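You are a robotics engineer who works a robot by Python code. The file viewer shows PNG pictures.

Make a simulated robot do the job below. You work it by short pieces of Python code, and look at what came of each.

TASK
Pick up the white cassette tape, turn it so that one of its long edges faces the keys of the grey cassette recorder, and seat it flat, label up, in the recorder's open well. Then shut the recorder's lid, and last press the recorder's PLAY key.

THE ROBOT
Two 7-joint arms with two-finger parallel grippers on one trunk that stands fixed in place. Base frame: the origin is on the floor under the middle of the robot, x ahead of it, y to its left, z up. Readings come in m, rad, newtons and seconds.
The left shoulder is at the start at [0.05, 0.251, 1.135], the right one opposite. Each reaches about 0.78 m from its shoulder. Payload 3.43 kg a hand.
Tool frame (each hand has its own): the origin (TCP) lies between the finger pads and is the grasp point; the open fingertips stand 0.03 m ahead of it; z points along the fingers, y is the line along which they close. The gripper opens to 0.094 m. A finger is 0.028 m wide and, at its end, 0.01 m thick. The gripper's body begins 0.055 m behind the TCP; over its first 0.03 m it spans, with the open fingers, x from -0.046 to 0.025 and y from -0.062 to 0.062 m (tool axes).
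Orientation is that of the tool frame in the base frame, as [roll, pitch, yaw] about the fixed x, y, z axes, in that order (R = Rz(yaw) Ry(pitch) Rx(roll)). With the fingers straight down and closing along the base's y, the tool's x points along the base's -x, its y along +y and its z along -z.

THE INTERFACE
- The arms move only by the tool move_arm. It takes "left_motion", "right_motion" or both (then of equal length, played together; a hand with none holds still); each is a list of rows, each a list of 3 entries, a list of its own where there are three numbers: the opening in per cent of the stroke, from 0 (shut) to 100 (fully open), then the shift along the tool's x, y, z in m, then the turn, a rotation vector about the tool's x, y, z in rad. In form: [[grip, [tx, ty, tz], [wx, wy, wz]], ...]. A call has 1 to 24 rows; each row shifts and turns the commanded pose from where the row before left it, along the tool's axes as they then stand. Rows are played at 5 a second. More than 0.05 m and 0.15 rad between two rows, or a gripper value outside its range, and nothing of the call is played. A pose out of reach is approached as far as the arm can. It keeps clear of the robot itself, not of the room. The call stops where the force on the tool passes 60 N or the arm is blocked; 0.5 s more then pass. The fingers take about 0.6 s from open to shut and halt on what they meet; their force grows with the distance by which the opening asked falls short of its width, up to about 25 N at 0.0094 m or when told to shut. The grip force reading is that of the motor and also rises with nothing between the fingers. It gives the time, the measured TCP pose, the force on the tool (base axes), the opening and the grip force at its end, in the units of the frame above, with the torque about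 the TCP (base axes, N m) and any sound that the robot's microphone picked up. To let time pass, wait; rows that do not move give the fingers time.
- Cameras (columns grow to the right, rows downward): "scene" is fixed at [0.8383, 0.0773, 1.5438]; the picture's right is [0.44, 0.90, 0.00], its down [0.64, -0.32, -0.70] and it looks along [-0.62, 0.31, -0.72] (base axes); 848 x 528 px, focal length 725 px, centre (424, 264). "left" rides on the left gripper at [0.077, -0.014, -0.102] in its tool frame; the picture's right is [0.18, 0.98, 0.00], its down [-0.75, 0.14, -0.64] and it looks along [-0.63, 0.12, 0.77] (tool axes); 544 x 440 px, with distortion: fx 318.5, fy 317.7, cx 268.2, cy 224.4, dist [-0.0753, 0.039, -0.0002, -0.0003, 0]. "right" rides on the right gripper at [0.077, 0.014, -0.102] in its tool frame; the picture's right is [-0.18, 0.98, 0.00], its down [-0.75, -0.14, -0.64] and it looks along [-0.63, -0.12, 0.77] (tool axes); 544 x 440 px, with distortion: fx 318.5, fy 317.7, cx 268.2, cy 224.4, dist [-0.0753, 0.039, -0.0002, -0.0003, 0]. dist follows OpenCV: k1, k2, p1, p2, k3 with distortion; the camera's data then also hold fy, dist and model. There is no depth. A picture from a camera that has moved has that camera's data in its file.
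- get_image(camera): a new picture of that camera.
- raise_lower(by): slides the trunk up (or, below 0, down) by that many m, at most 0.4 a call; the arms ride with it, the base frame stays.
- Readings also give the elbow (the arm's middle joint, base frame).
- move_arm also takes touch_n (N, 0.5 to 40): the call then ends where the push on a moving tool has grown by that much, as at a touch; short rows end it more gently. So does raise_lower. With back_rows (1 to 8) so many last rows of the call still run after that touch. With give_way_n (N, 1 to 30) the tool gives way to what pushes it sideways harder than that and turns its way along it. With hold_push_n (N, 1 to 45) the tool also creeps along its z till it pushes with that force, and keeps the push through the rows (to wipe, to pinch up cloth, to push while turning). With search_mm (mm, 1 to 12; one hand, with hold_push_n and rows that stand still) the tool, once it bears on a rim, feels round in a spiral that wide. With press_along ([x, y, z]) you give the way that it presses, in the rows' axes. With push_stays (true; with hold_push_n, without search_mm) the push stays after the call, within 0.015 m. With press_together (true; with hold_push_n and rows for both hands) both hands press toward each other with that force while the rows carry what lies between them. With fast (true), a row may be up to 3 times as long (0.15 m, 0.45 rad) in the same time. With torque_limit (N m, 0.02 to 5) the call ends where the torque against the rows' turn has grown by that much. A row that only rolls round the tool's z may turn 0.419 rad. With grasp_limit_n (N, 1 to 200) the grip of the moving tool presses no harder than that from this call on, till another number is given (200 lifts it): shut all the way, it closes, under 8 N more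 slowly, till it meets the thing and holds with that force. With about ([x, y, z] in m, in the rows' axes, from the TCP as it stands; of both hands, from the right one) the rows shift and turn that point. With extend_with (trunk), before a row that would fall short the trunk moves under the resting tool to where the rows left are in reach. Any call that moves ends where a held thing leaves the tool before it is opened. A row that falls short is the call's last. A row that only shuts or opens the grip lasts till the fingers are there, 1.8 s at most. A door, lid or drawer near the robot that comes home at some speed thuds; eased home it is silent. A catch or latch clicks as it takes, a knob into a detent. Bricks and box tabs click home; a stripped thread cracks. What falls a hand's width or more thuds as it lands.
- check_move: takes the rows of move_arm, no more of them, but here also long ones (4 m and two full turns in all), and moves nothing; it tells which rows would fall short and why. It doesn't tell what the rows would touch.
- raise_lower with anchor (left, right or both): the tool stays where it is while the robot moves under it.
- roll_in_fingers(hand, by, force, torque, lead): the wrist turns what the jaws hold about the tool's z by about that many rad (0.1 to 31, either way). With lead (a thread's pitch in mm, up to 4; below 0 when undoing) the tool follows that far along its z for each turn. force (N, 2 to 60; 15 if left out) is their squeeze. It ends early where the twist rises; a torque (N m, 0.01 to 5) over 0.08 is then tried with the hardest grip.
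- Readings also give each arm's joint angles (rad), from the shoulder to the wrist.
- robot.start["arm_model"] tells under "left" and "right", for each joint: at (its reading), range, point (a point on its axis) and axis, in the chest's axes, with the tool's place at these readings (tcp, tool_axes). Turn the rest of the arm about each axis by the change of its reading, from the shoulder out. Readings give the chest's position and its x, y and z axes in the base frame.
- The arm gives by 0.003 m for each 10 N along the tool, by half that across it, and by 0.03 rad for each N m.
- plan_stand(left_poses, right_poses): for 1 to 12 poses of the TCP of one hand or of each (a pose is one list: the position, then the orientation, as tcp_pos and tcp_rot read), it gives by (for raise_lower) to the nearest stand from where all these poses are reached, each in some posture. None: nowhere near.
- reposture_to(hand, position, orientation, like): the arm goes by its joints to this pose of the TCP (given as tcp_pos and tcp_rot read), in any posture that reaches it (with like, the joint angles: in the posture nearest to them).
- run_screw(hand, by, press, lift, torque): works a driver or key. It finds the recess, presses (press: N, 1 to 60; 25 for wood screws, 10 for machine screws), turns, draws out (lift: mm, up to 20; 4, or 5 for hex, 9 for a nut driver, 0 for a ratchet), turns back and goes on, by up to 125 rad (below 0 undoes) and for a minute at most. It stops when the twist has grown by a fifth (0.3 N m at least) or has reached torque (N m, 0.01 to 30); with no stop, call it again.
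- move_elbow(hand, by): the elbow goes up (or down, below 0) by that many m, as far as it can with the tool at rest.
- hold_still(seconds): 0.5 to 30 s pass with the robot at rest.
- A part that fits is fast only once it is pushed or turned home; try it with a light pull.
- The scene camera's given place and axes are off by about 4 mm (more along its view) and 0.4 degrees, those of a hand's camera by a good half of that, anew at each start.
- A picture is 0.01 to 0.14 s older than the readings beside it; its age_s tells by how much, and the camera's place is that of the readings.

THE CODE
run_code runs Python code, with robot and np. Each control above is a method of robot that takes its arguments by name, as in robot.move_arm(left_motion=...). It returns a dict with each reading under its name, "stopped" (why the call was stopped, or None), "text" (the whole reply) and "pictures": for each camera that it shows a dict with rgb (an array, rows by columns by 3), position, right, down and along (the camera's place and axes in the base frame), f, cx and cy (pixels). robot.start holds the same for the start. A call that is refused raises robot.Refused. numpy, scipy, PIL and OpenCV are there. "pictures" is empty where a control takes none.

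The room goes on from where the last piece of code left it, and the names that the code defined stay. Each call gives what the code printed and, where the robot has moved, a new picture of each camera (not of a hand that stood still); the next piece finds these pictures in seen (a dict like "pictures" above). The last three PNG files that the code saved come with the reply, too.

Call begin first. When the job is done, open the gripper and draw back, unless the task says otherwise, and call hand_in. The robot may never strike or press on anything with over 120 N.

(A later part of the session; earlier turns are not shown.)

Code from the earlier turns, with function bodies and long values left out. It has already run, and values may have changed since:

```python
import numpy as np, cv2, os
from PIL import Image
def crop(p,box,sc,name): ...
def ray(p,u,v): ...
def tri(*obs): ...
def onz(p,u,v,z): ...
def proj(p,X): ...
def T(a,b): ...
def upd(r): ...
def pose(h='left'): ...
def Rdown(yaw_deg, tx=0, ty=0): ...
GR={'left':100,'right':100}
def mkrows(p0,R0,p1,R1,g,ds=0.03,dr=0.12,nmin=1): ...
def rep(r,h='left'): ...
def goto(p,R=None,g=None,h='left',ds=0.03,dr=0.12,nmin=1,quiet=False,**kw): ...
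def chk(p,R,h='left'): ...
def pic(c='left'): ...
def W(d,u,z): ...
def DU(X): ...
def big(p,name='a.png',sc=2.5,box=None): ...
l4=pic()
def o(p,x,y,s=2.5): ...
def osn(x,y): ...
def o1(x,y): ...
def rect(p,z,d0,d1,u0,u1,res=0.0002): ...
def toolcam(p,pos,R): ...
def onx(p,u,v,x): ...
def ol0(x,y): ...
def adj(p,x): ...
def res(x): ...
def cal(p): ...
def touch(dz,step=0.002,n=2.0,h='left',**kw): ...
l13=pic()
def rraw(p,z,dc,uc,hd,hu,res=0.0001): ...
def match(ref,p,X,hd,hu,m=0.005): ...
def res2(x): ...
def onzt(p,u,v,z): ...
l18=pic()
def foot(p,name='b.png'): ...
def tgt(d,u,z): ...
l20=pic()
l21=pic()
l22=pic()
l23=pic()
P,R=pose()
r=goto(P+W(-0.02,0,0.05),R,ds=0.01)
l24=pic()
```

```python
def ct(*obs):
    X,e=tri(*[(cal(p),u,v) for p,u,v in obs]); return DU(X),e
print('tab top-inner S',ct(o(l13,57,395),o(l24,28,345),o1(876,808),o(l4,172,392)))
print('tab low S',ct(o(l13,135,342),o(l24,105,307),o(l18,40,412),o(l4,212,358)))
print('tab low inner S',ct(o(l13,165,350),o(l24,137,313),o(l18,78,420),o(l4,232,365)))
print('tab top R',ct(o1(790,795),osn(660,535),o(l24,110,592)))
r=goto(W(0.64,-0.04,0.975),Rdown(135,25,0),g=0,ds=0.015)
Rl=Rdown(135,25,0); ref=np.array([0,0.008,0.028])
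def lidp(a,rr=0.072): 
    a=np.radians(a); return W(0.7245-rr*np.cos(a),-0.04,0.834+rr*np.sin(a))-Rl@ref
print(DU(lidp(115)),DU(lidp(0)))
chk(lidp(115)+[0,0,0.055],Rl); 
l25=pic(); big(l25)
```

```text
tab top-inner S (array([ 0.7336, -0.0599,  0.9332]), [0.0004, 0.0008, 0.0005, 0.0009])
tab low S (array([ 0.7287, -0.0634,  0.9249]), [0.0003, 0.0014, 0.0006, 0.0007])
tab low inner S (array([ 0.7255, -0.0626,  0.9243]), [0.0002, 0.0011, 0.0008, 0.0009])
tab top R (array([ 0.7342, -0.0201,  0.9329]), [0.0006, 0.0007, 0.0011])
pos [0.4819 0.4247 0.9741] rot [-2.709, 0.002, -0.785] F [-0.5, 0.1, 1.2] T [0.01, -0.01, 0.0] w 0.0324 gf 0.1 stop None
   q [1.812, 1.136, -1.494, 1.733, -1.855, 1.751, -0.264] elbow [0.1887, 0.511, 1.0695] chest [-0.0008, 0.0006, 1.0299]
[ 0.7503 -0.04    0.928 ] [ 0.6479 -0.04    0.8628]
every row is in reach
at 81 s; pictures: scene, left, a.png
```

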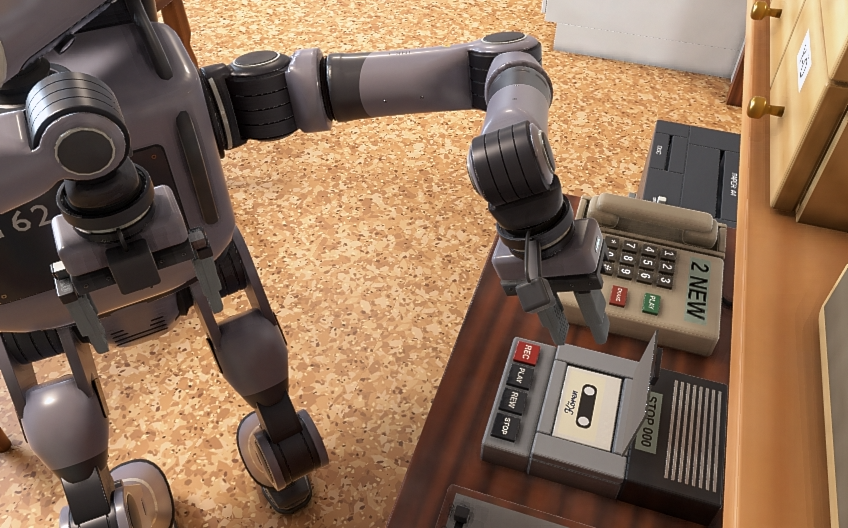

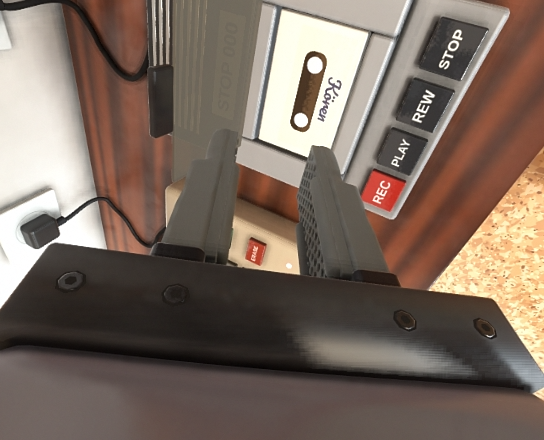

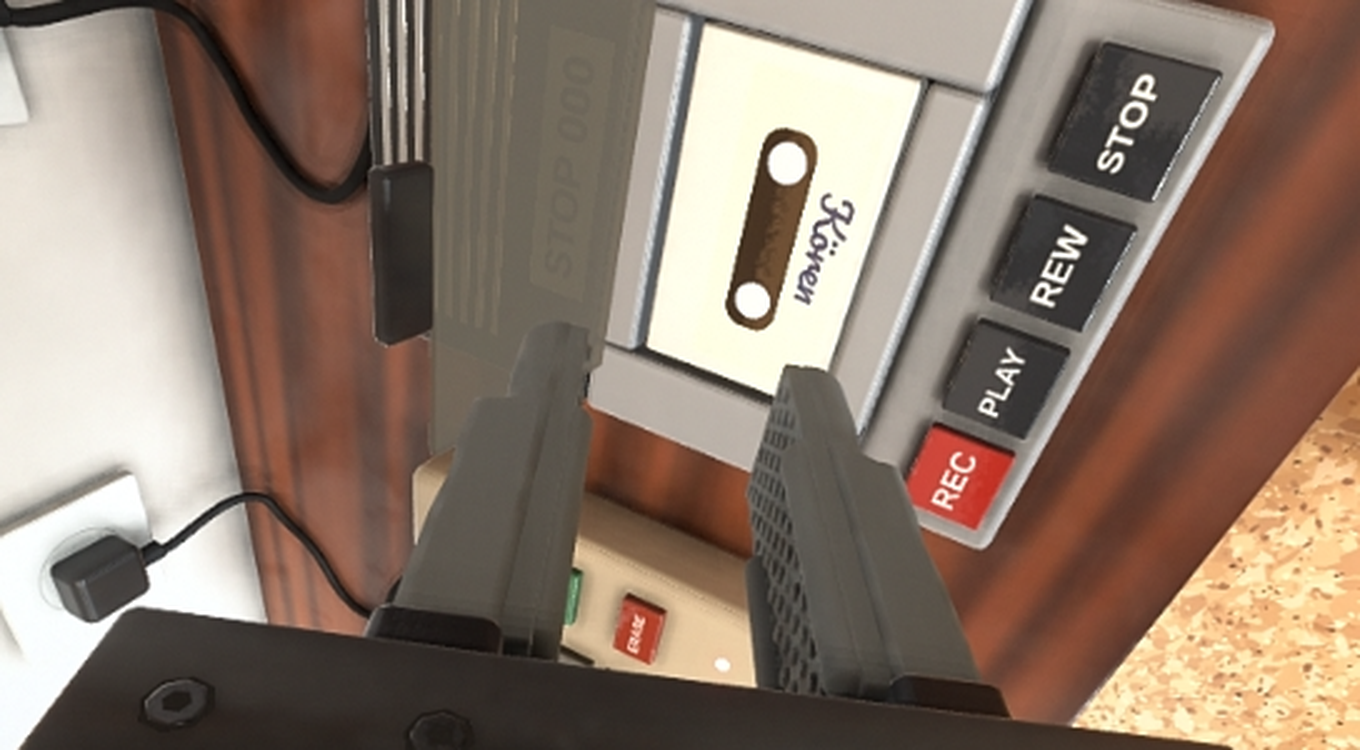

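```python
r=upd(robot.move_arm(left_motion=[[0,[0,0,0],[0,0,0]]]*2,grasp_limit_n=200)); rep(r)
Rl=Rdown(135,32,0)
r=goto(W(0.69,-0.04,0.977),Rl,ds=0.015)
r=goto(W(0.745,-0.04,0.975),Rl,ds=0.008,touch_n=4)
if not r['stopped']: r=goto(W(0.768,-0.04,0.932),Rl,ds=0.008,touch_n=4)
l26=pic(); big(l26)
```

```text
pos [0.4817 0.4244 0.9741] rot [-2.706, -0.001, -0.786] F [-0.6, -0.3, -0.4] T [0.0, -0.03, -0.01] w 0.0 gf 17.3 stop None
   q [1.81, 1.136, -1.494, 1.735, -1.857, 1.749, -0.262] elbow [0.1887, 0.511, 1.0695] chest [-0.0009, 0.0005, 1.0299]
pos [0.5165 0.461  0.979 ] rot [-2.58, -0.001, -0.787] F [0.0, -0.1, 0.1] T [-0.01, 0.02, 0.01] w 0.0 gf 17.1 stop None
   q [1.794, 1.121, -1.511, 1.627, -1.997, 1.649, -0.353] elbow [0.1946, 0.5103, 1.0662] chest [-0.0009, 0.0005, 1.0299]
pos [0.554  0.4958 0.9736] rot [-2.58, -0.003, -0.786] F [-0.1, 1.1, -0.3] T [0.0, -0.01, -0.01] w 0.0 gf 17.4 stop None
   q [1.819, 1.045, -1.583, 1.372, -1.986, 1.532, -0.497] elbow [0.211, 0.4995, 1.0732] chest [0.0006, -0.0001, 1.0276]
pos [0.5717 0.5144 0.9315] rot [-2.589, 0.001, -0.783] F [-0.4, 0.0, 0.7] T [0.01, 0.01, 0.02] w 0.0 gf 17.7 stop None
   q [1.733, 1.025, -1.599, 1.269, -1.998, 1.415, -0.531] elbow [0.2201, 0.4941, 1.0567] chest [0.0006, -0.0001, 1.0276]
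at 89 s; pictures: scene, left, a.png
```

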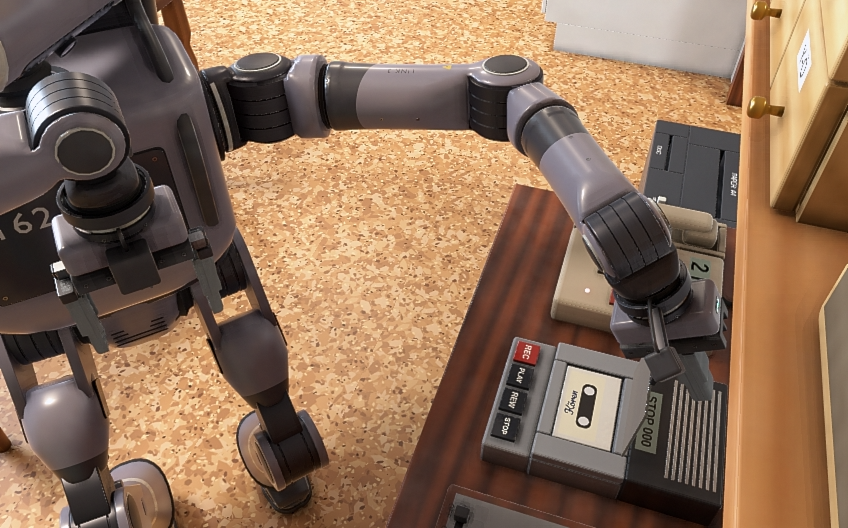

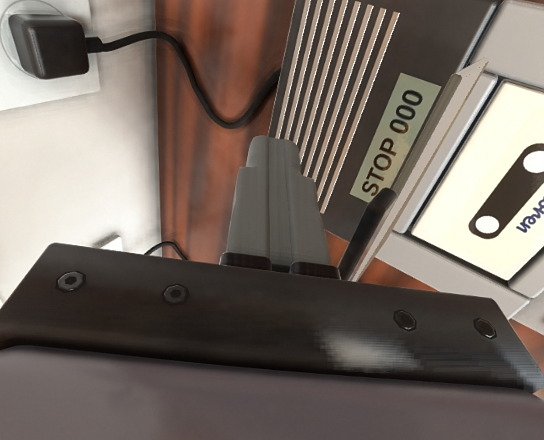

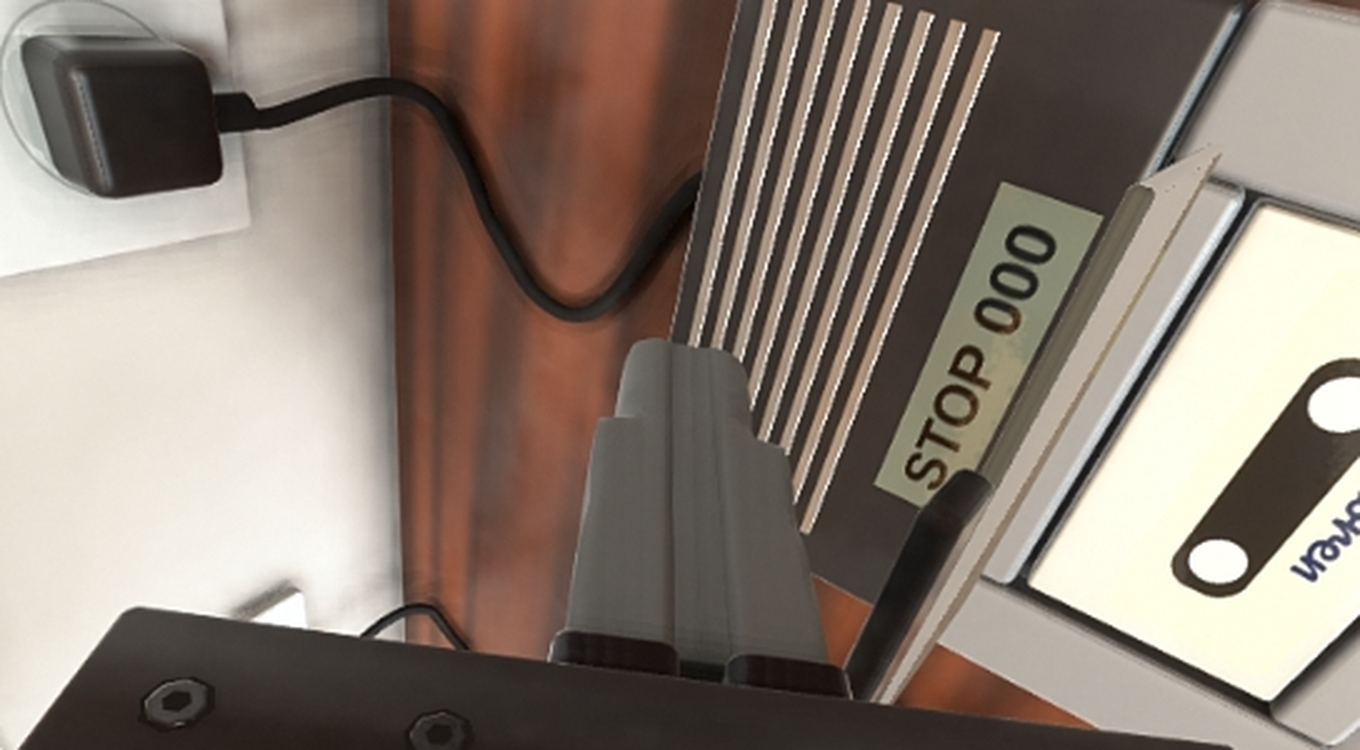

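```python
def lidpose(a,rr,tilt):
    R=Rdown(135,tilt,0); a=np.radians(a); return W(0.7245-rr*np.cos(a),-0.04,0.834+rr*np.sin(a))-R@ref,R
def path(poses,**kw):
    p0,R0=pose(); rows=[]
    for p,R in poses:
        rows+=mkrows(p0,R0,p,R,GR['left'],0.03,0.12); p0,R0=p,R
    r=upd(robot.move_arm(left_motion=rows,**kw)); rep(r); return r
ps=[lidpose(a,0.078,np.interp(a,[55,100],[22,32])) for a in np.arange(122,54,-4)]
r=path(ps,touch_n=6)
l27=pic(); big(l27)
```

```text
pos [0.5084 0.4545 0.9314] rot [-2.743, -0.001, -0.783] F [0.0, -0.2, 0.6] T [0.0, 0.01, 0.0] w 0.0 gf 17.0 stop None
   q [1.747, 1.122, -1.555, 1.578, -1.869, 1.609, -0.363] elbow [0.1945, 0.5102, 1.0552] chest [0.0006, -0.0001, 1.0276]
at 93 s; pictures: scene, left, a.png
```

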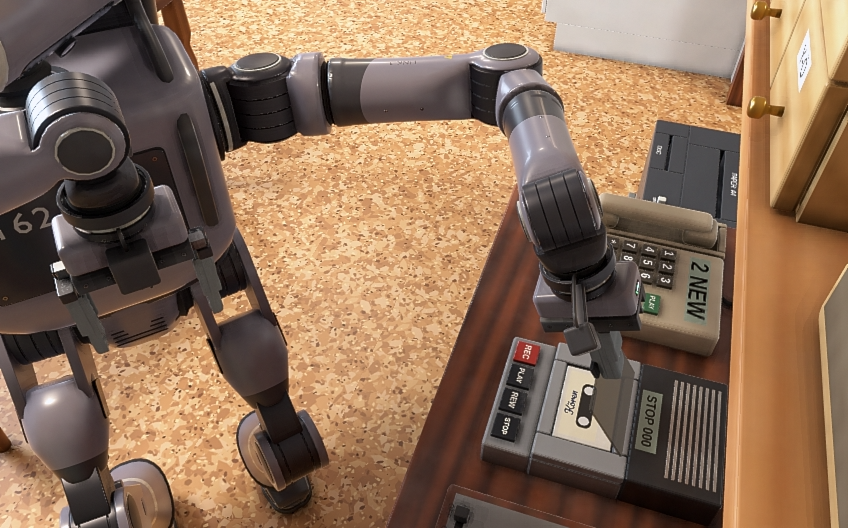

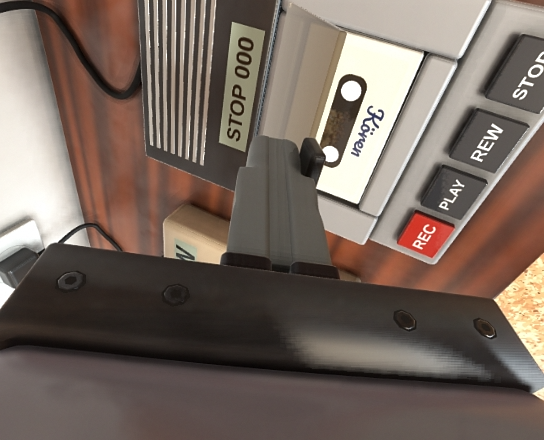

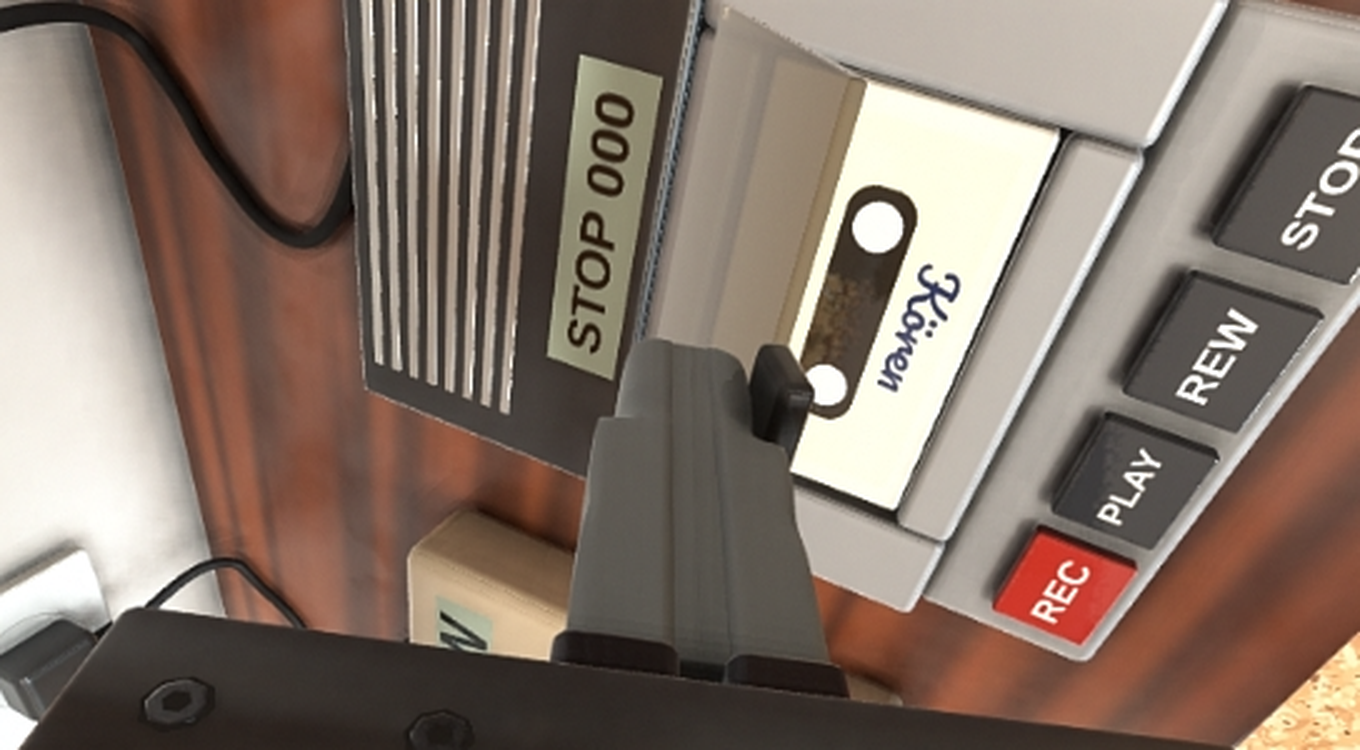

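```python
ps=[lidpose(a,np.interp(a,[15,55],[0.072,0.077]),np.interp(a,[12,55],[8,22])) for a in np.arange(54,11,-3)]
r=path(ps,touch_n=6)
l28=pic(); big(l28)
if not r['stopped']:
    r=touch(0.018,0.001,n=6)
    print(r['text'])
l29=pic(); big(l29,'b.png')
P,R=pose(); print(DU(P+R@ref))
```

```text
pos [0.4944 0.4351 0.8761] rot [-3.006, 0.0, -0.784] F [0.1, -0.5, 0.0] T [-0.03, 0.04, 0.01] w 0.0 gf 17.2 stop None
   q [1.639, 1.101, -1.546, 1.485, -1.672, 1.607, -0.407] elbow [0.2019, 0.5094, 1.0369] chest [0.0006, -0.0001, 1.0276]
pos [0.4944 0.4364 0.8644] rot [-3.006, 0.0, -0.786] F [0.2, 0.2, 1.7] T [0.01, -0.03, -0.01] w 0.0 gf 17.5 stop stopped in row 17 (left hand): the force on the tool changed by as much as was asked; the commanded pose now lies on the row's line, as far along as the tool got
   q [1.614, 1.1, -1.55, 1.484, -1.681, 1.581, -0.405] elbow [0.2009, 0.5056, 1.0319] chest [0.0005, -0.0002, 1.0275]
   >> heard: thud
clock: 100.3
left_tcp_pos: [0.4944, 0.4364, 0.8644]
left_tcp_rot: [-3.006, 0.0, -0.786]
left_ft_force: [0.2, 0.2, 1.7]
left_torque: [0.01, -0.03, -0.01]
left_gripper_width: 0.0
left_grasp_force: 17.5
left_joint angles: [1.614, 1.1, -1.55, 1.484, -1.681, 1.581, -0.405]
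left_elbow: [0.2009, 0.5056, 1.0319]
right_tcp_pos: [0.3374, 0.0506, 1.0411]
right_tcp_rot: [3.14, 0.001, 3.141]
right_ft_force: [-1.0, -0.2, -0.8]
right_torque: [-0.03, 0.01, -0.04]
right_gripper_width: 0.0939
right_grasp_force: 0.0
right_joint angles: [2.011, -0.012, -1.367, 1.457, -1.145, 1.798, -1.576]
right_elbow: [0.3166, -0.2287, 1.1584]
left joints allow a turn about the tool's z of: [2.618, -3.316]
trunk travel left (down, up): [-0.244, 0.188]
chest position: [0.0005, -0.0002, 1.0275]
chest axes: [[1.0, 0.0, 0.0001], [0.0, 1.0, 0.0001], [-0.0001, -0.0001, 1.0]]
heard: thud
stopped in row 17 (left hand): the force on the tool changed by as much as was asked; the commanded pose now lies on the row's line, as far along as the tool got
[ 0.654  -0.041   0.8356]
at 100 s; pictures: scene, left, a.png, b.png
```

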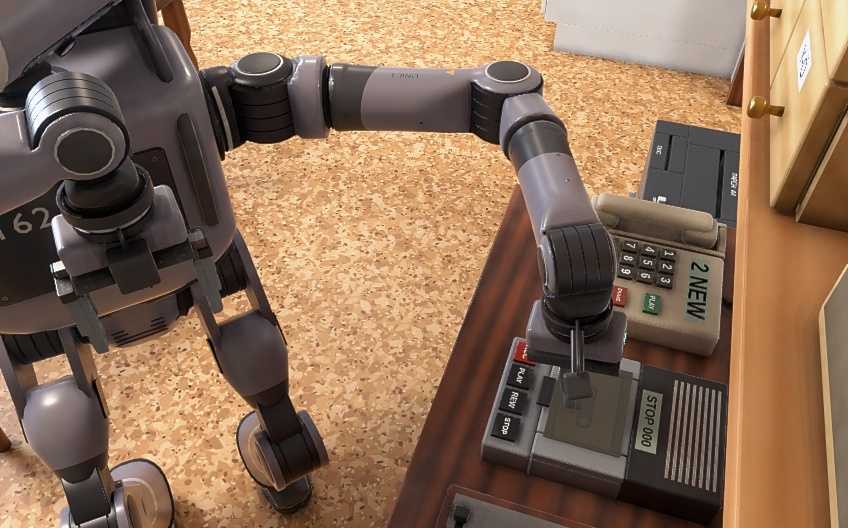

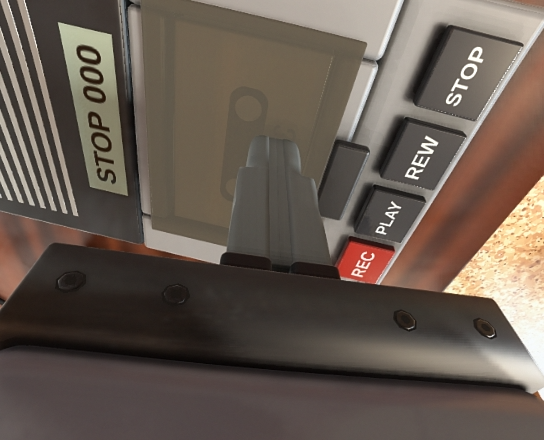

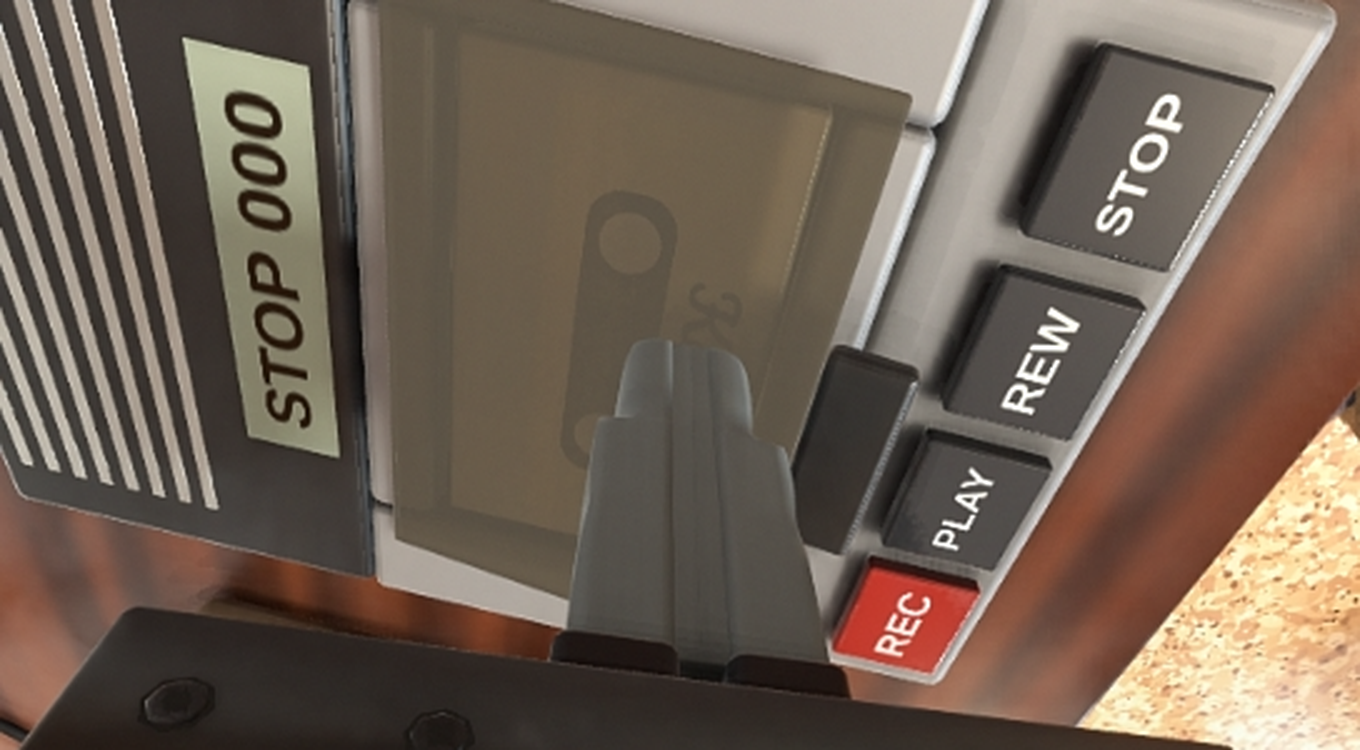

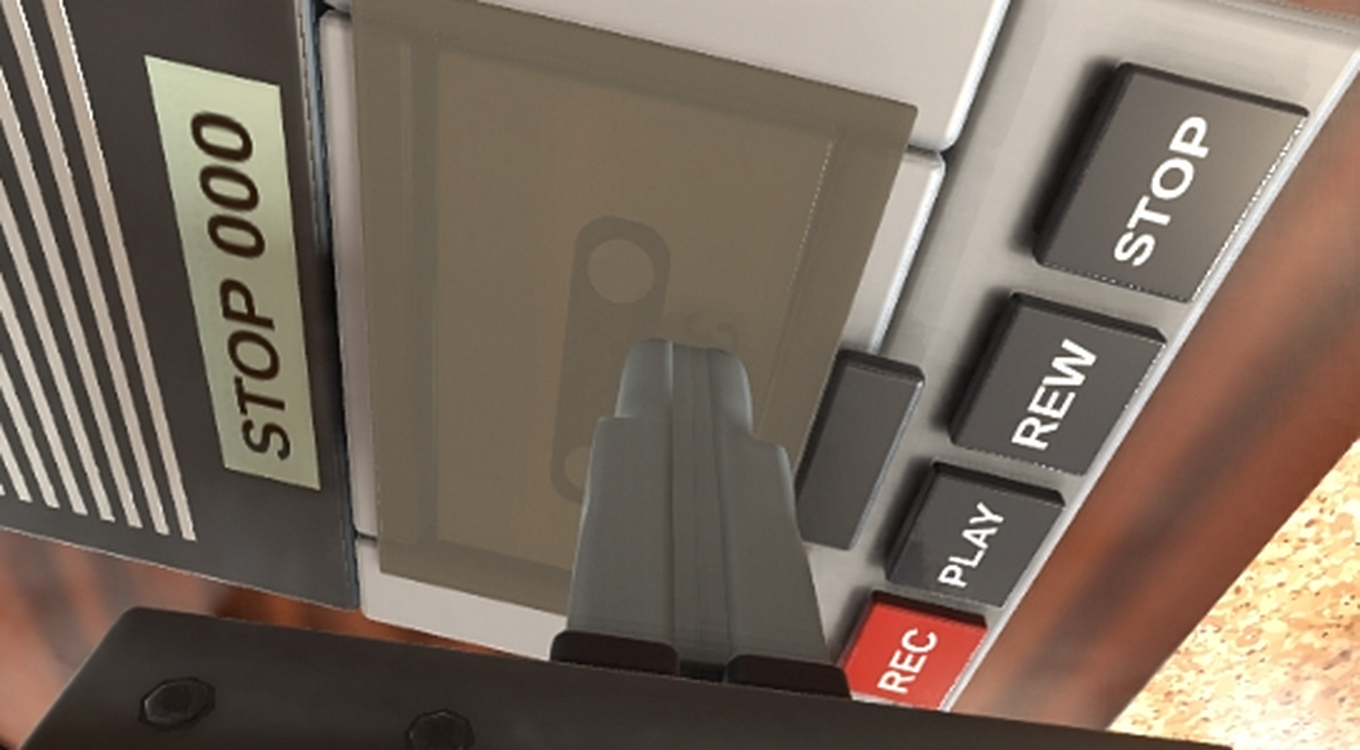

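```python
r=touch(0.005,0.0005,n=9)
P,R=pose()
r=goto(P+W(-0.005,0,0.03),R,ds=0.008)
r=goto(W(0.60,-0.021,0.89),Rdown(135),ds=0.012)
l30=pic(); big(l30)
Image.fromarray(rect(cal(l30),0.825,0.55,0.74,-0.125,0.045,0.0002)).save('b.png')
crop(pic('scene'),(460,320,740,528),4,'c.png')
```

```text
pos [0.4939 0.4364 0.8642] rot [-3.001, -0.004, -0.783] F [0.8, 0.6, 3.1] T [-0.03, -0.04, -0.01] w 0.0 gf 17.2 stop stopped in row 10 (left hand): the force on the tool changed by as much as was asked; the commanded pose now lies on the row's line, as far along as the tool got
   q [1.611, 1.105, -1.546, 1.494, -1.686, 1.574, -0.4] elbow [0.1987, 0.508, 1.036] chest [0.0004, -0.0002, 1.0275]
pos [0.489  0.4324 0.8942] rot [-3.004, 0.006, -0.786] F [0.7, 0.9, -0.6] T [0.0, -0.02, 0.03] w 0.0 gf 17.1 stop None
   q [1.662, 1.101, -1.52, 1.503, -1.669, 1.656, -0.396] elbow [0.2014, 0.508, 1.0407] chest [0.0006, -0.0001, 1.0276]
pos [0.4399 0.4096 0.8879] rot [-3.14, -0.007, -0.787] F [0.0, 0.2, 0.0] T [0.0, 0.02, -0.03] w 0.0 gf 17.2 stop None
   q [1.607, 1.204, -1.48, 1.672, -1.545, 1.686, -0.318] elbow [0.175, 0.5259, 1.045] chest [-0.0005, -0.0003, 1.037]
at 106 s; pictures: scene, left, a.png, b.png, c.png
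```

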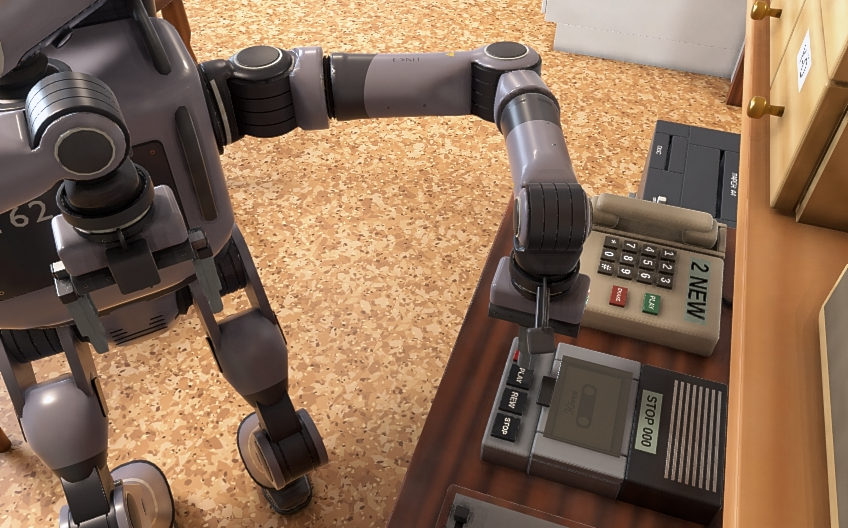

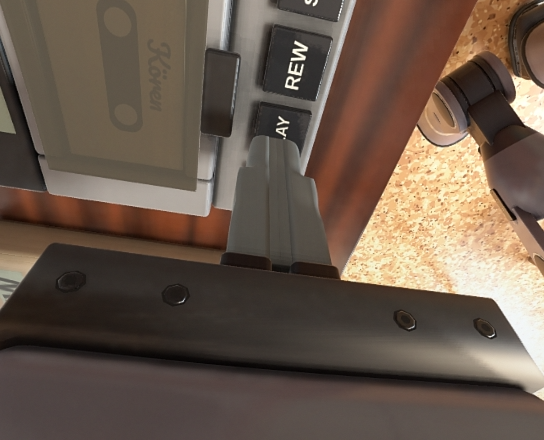

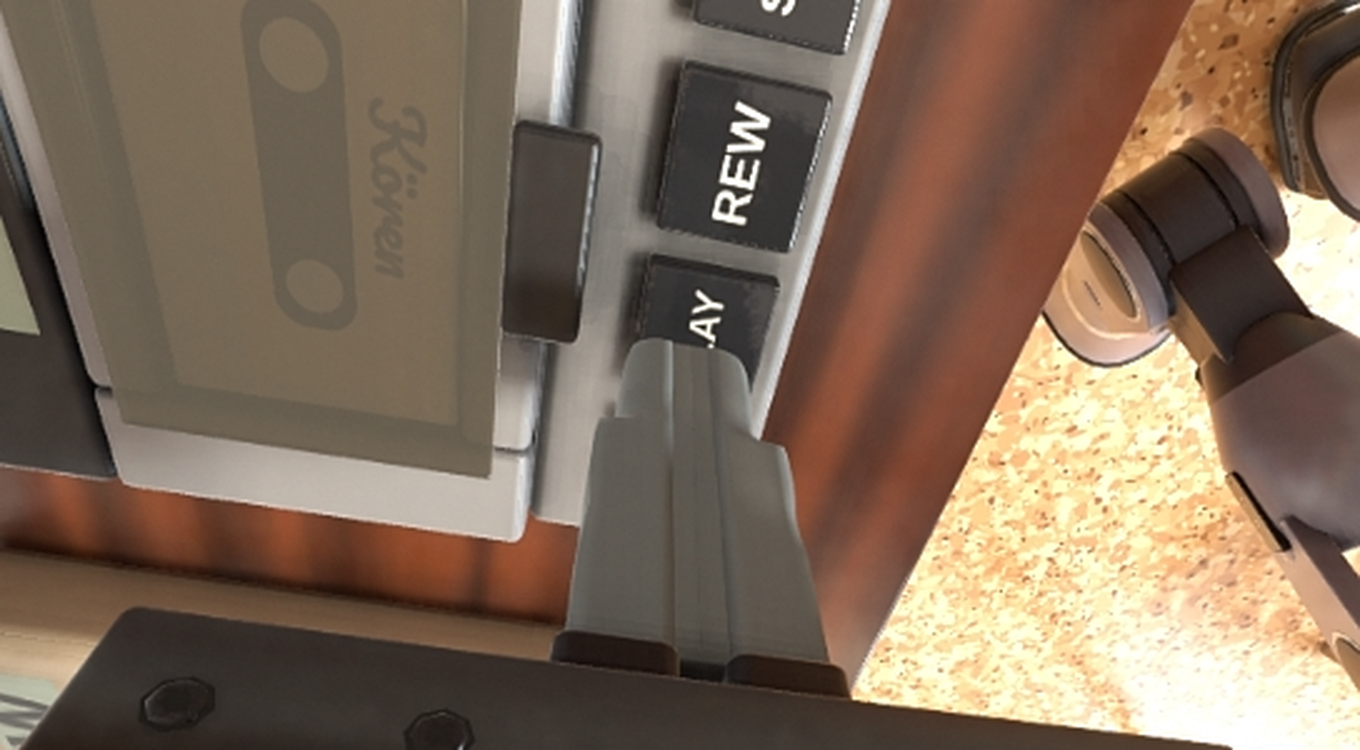

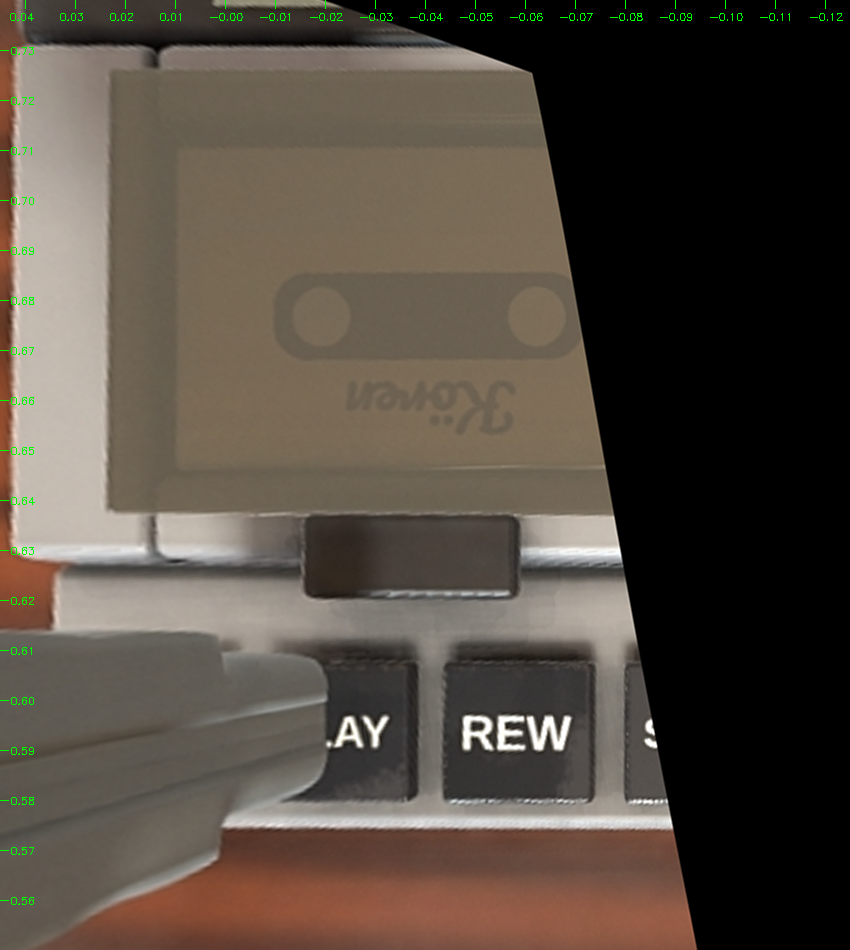

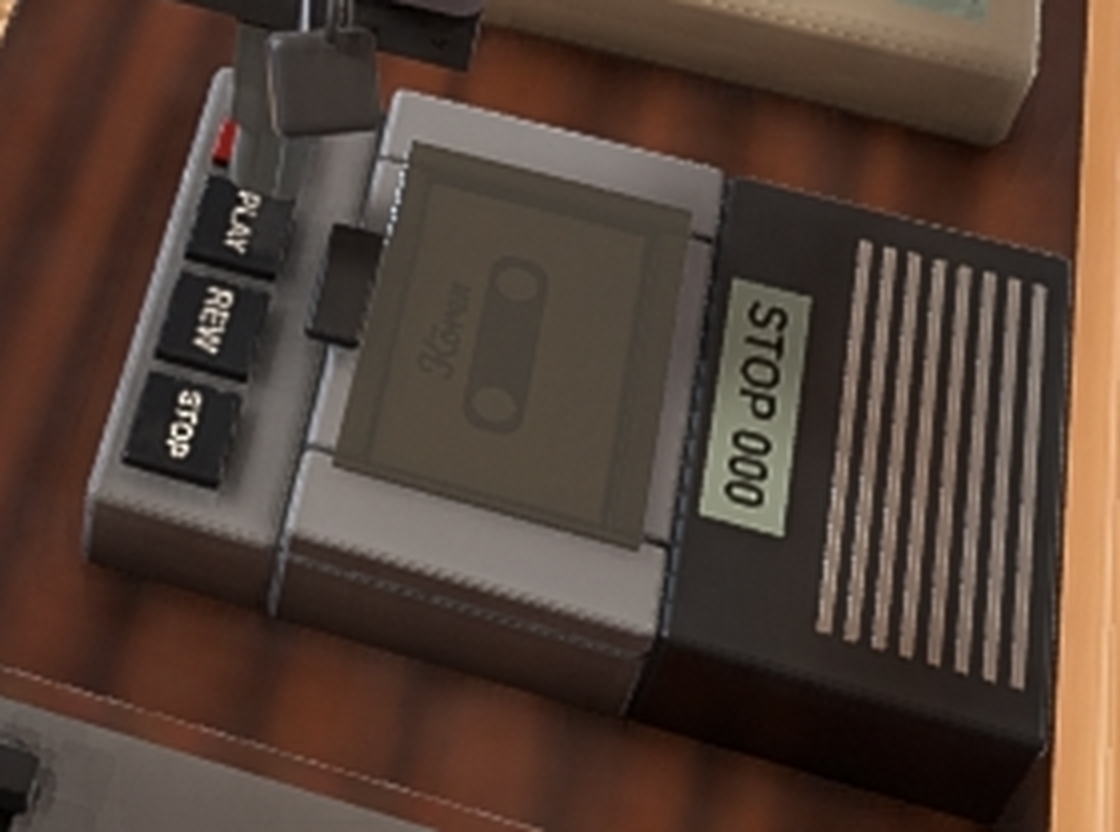

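```python
r=goto(W(0.593,-0.022,0.864),Rdown(134.8),ds=0.005,touch_n=3)
l31=pic(); big(l31)
P,R=pose(); print(DU(P+R@[0,0,0.03]))
d0,d1,u0,u1,res_=0.56,0.64,-0.085,0.04,0.000125
im=rect(cal(l31),0.825,d0,d1,u0,u1,res_)
B=[DU(P+R@np.array([sx*0.014,sy*0.01,0.03])) for sx,sy in[(1,-1),(1,1),(-1,1),(-1,-1)]]
cv2.polylines(im,[np.array([[(u1-b[1])/res_,(d1-b[0])/res_] for b in B]).round().astype(np.int32)],True,(255,0,0),1)
Image.fromarray(im).save('b.png')
```

```text
pos [0.4346 0.4045 0.8666] rot [3.14, 0.004, -0.787] F [0.6, 0.4, -0.4] T [0.03, -0.03, 0.02] w 0.0 gf 18.0 stop None
   q [1.56, 1.211, -1.497, 1.705, -1.566, 1.637, -0.293] elbow [0.1714, 0.5229, 1.0404] chest [-0.0005, -0.0003, 1.037]
[ 0.5933 -0.0212  0.8366]
at 107 s; pictures: scene, left, a.png, b.png
```

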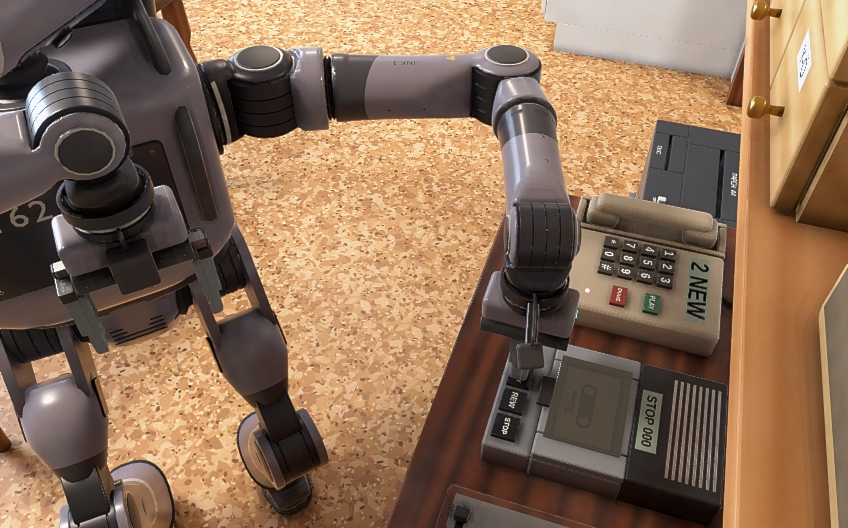

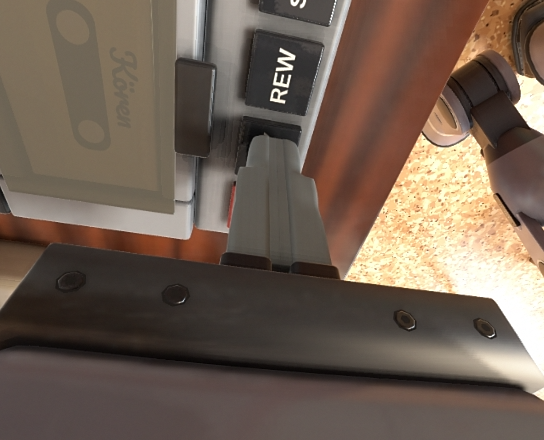

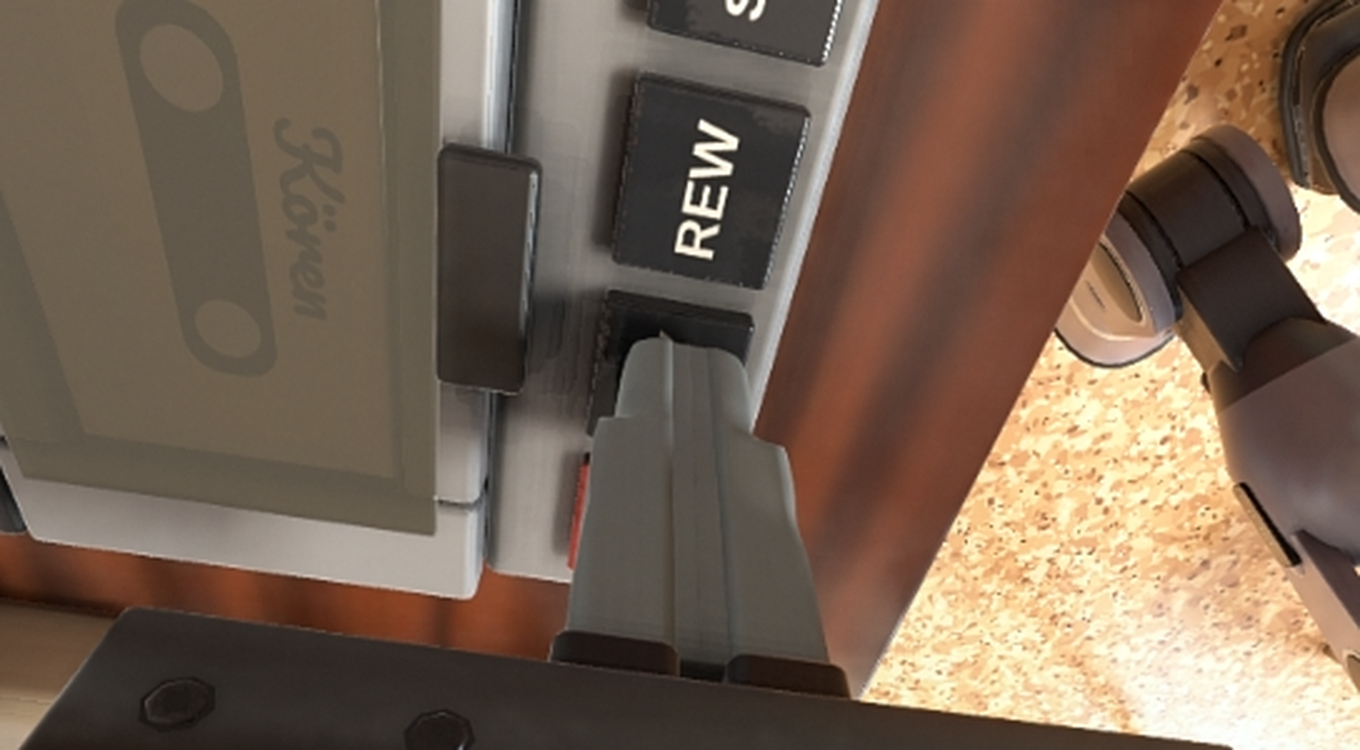

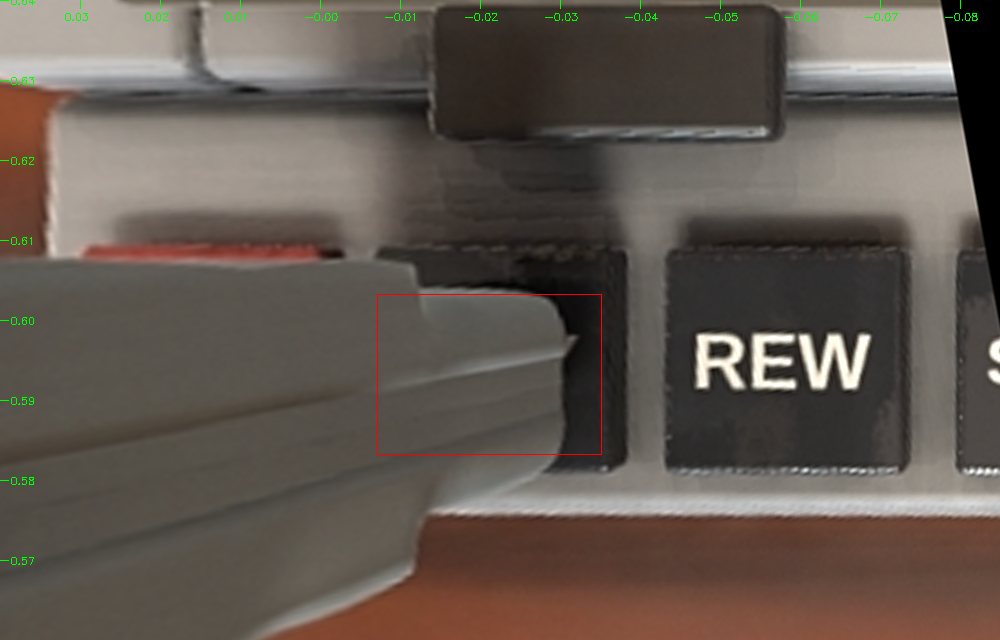

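```python
P,R=pose()
dn=(R.T@W(0.00003,-0.00004,-0.001)).tolist(); up=(R.T@np.array([0,0,0.006])).tolist()
rows=[[0,dn,[0,0,0]]]*21+[[0,up,[0,0,0]]]*3
r=upd(robot.move_arm(left_motion=rows,touch_n=8,back_rows=3)); rep(r); print(r['text'][-400:])
crop(pic('scene'),(460,320,740,528),4,'c.png')
```

```text
pos [0.4345 0.4042 0.8703] rot [3.138, 0.002, -0.786] F [-0.3, 0.0, -0.4] T [0.0, 0.02, 0.0] w 0.0 gf 17.5 stop None
   q [1.562, 1.21, -1.484, 1.702, -1.562, 1.653, -0.293] elbow [0.1752, 0.5229, 1.0368] chest [-0.0005, -0.0003, 1.037]
   >> heard: click
orce: 0.1
right_joint angles: [1.993, -0.009, -1.375, 1.478, -1.159, 1.782, -1.567]
right_elbow: [0.3212, -0.2285, 1.1603]
left joints allow a turn about the tool's z of: [2.618, -3.142]
a touch in row 18; it went on from row 22
trunk travel left (down, up): [-0.253, 0.179]
chest position: [-0.0005, -0.0003, 1.037]
chest axes: [[1.0, 0.0, 0.0001], [0.0, 1.0, 0.0], [-0.0001, 0.0, 1.0]]
heard: click
at 112 s; pictures: scene, left, c.png
```

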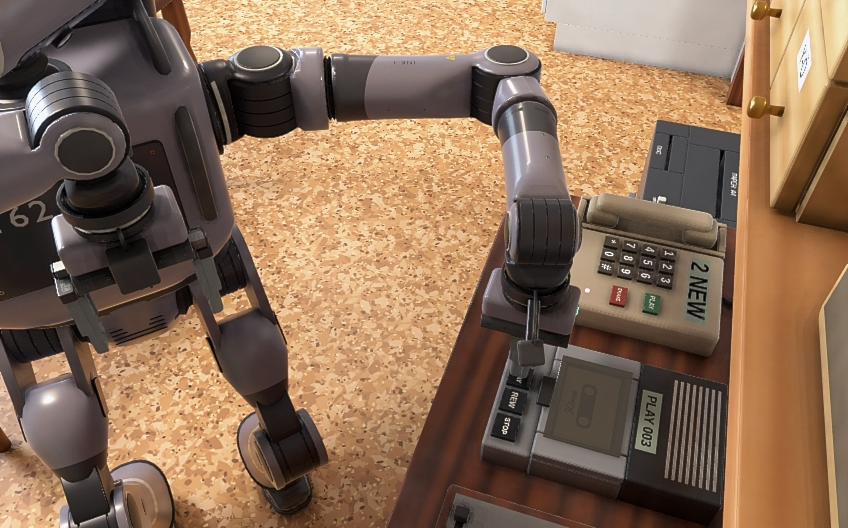

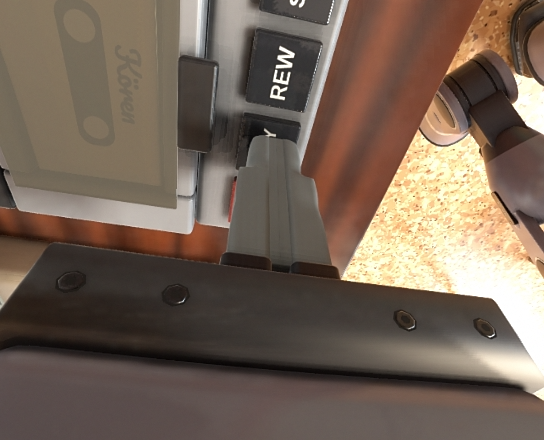

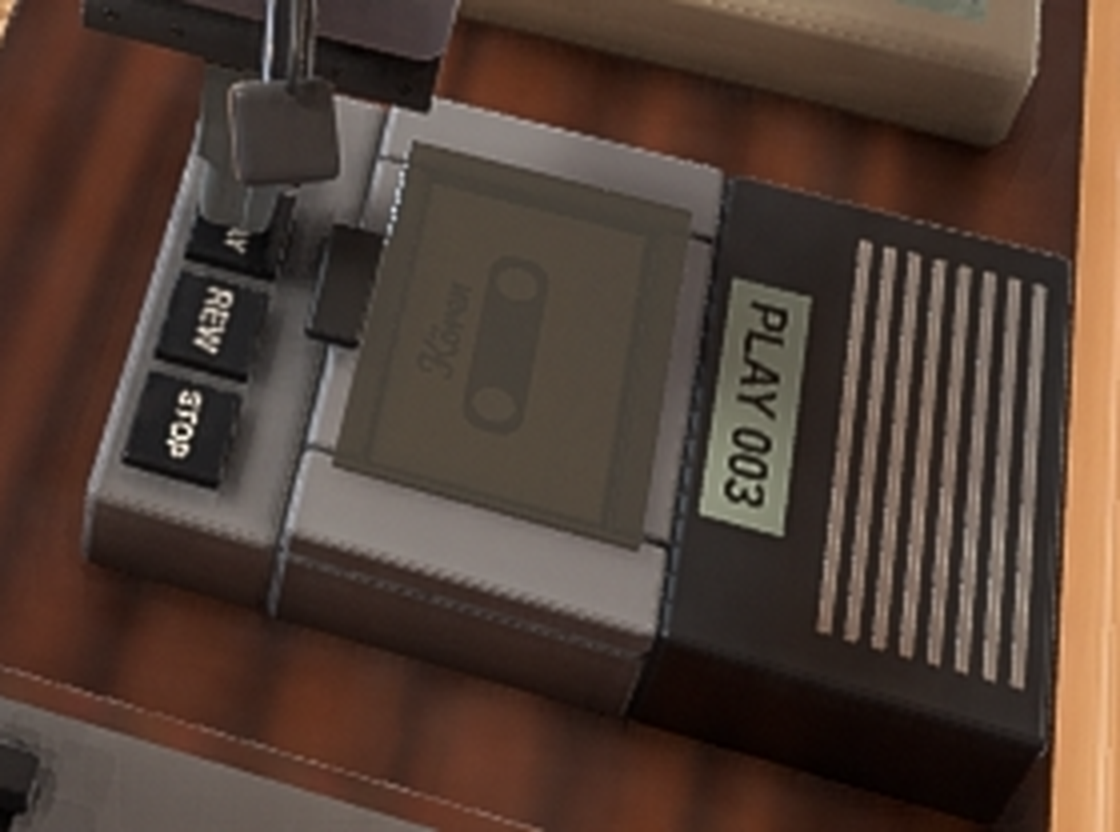

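```python
r=goto(W(0.585,-0.02,0.93),Rdown(135),ds=0.02,quiet=True)
chk(W(0.47,0.04,1.0),Rdown(135))
r=goto(W(0.47,0.04,1.0),Rdown(135),g=100,ds=0.02)
r=upd(robot.hold_still(seconds=1.5))
s=pic('scene'); crop(s,(440,170,780,528),3,'c.png')
```

```text
every row is in reach
pos [0.305  0.3605 0.9986] rot [-3.136, 0.0, -0.787] F [-0.1, 0.4, 0.2] T [-0.02, -0.01, -0.04] w 0.0942 gf 0.0 stop None
   q [1.801, 1.388, -1.236, 2.143, -1.211, 2.009, 0.058] elbow [0.1203, 0.5408, 1.061] chest [-0.0006, -0.0004, 1.037]
at 117 s; pictures: scene, left, c.png
```

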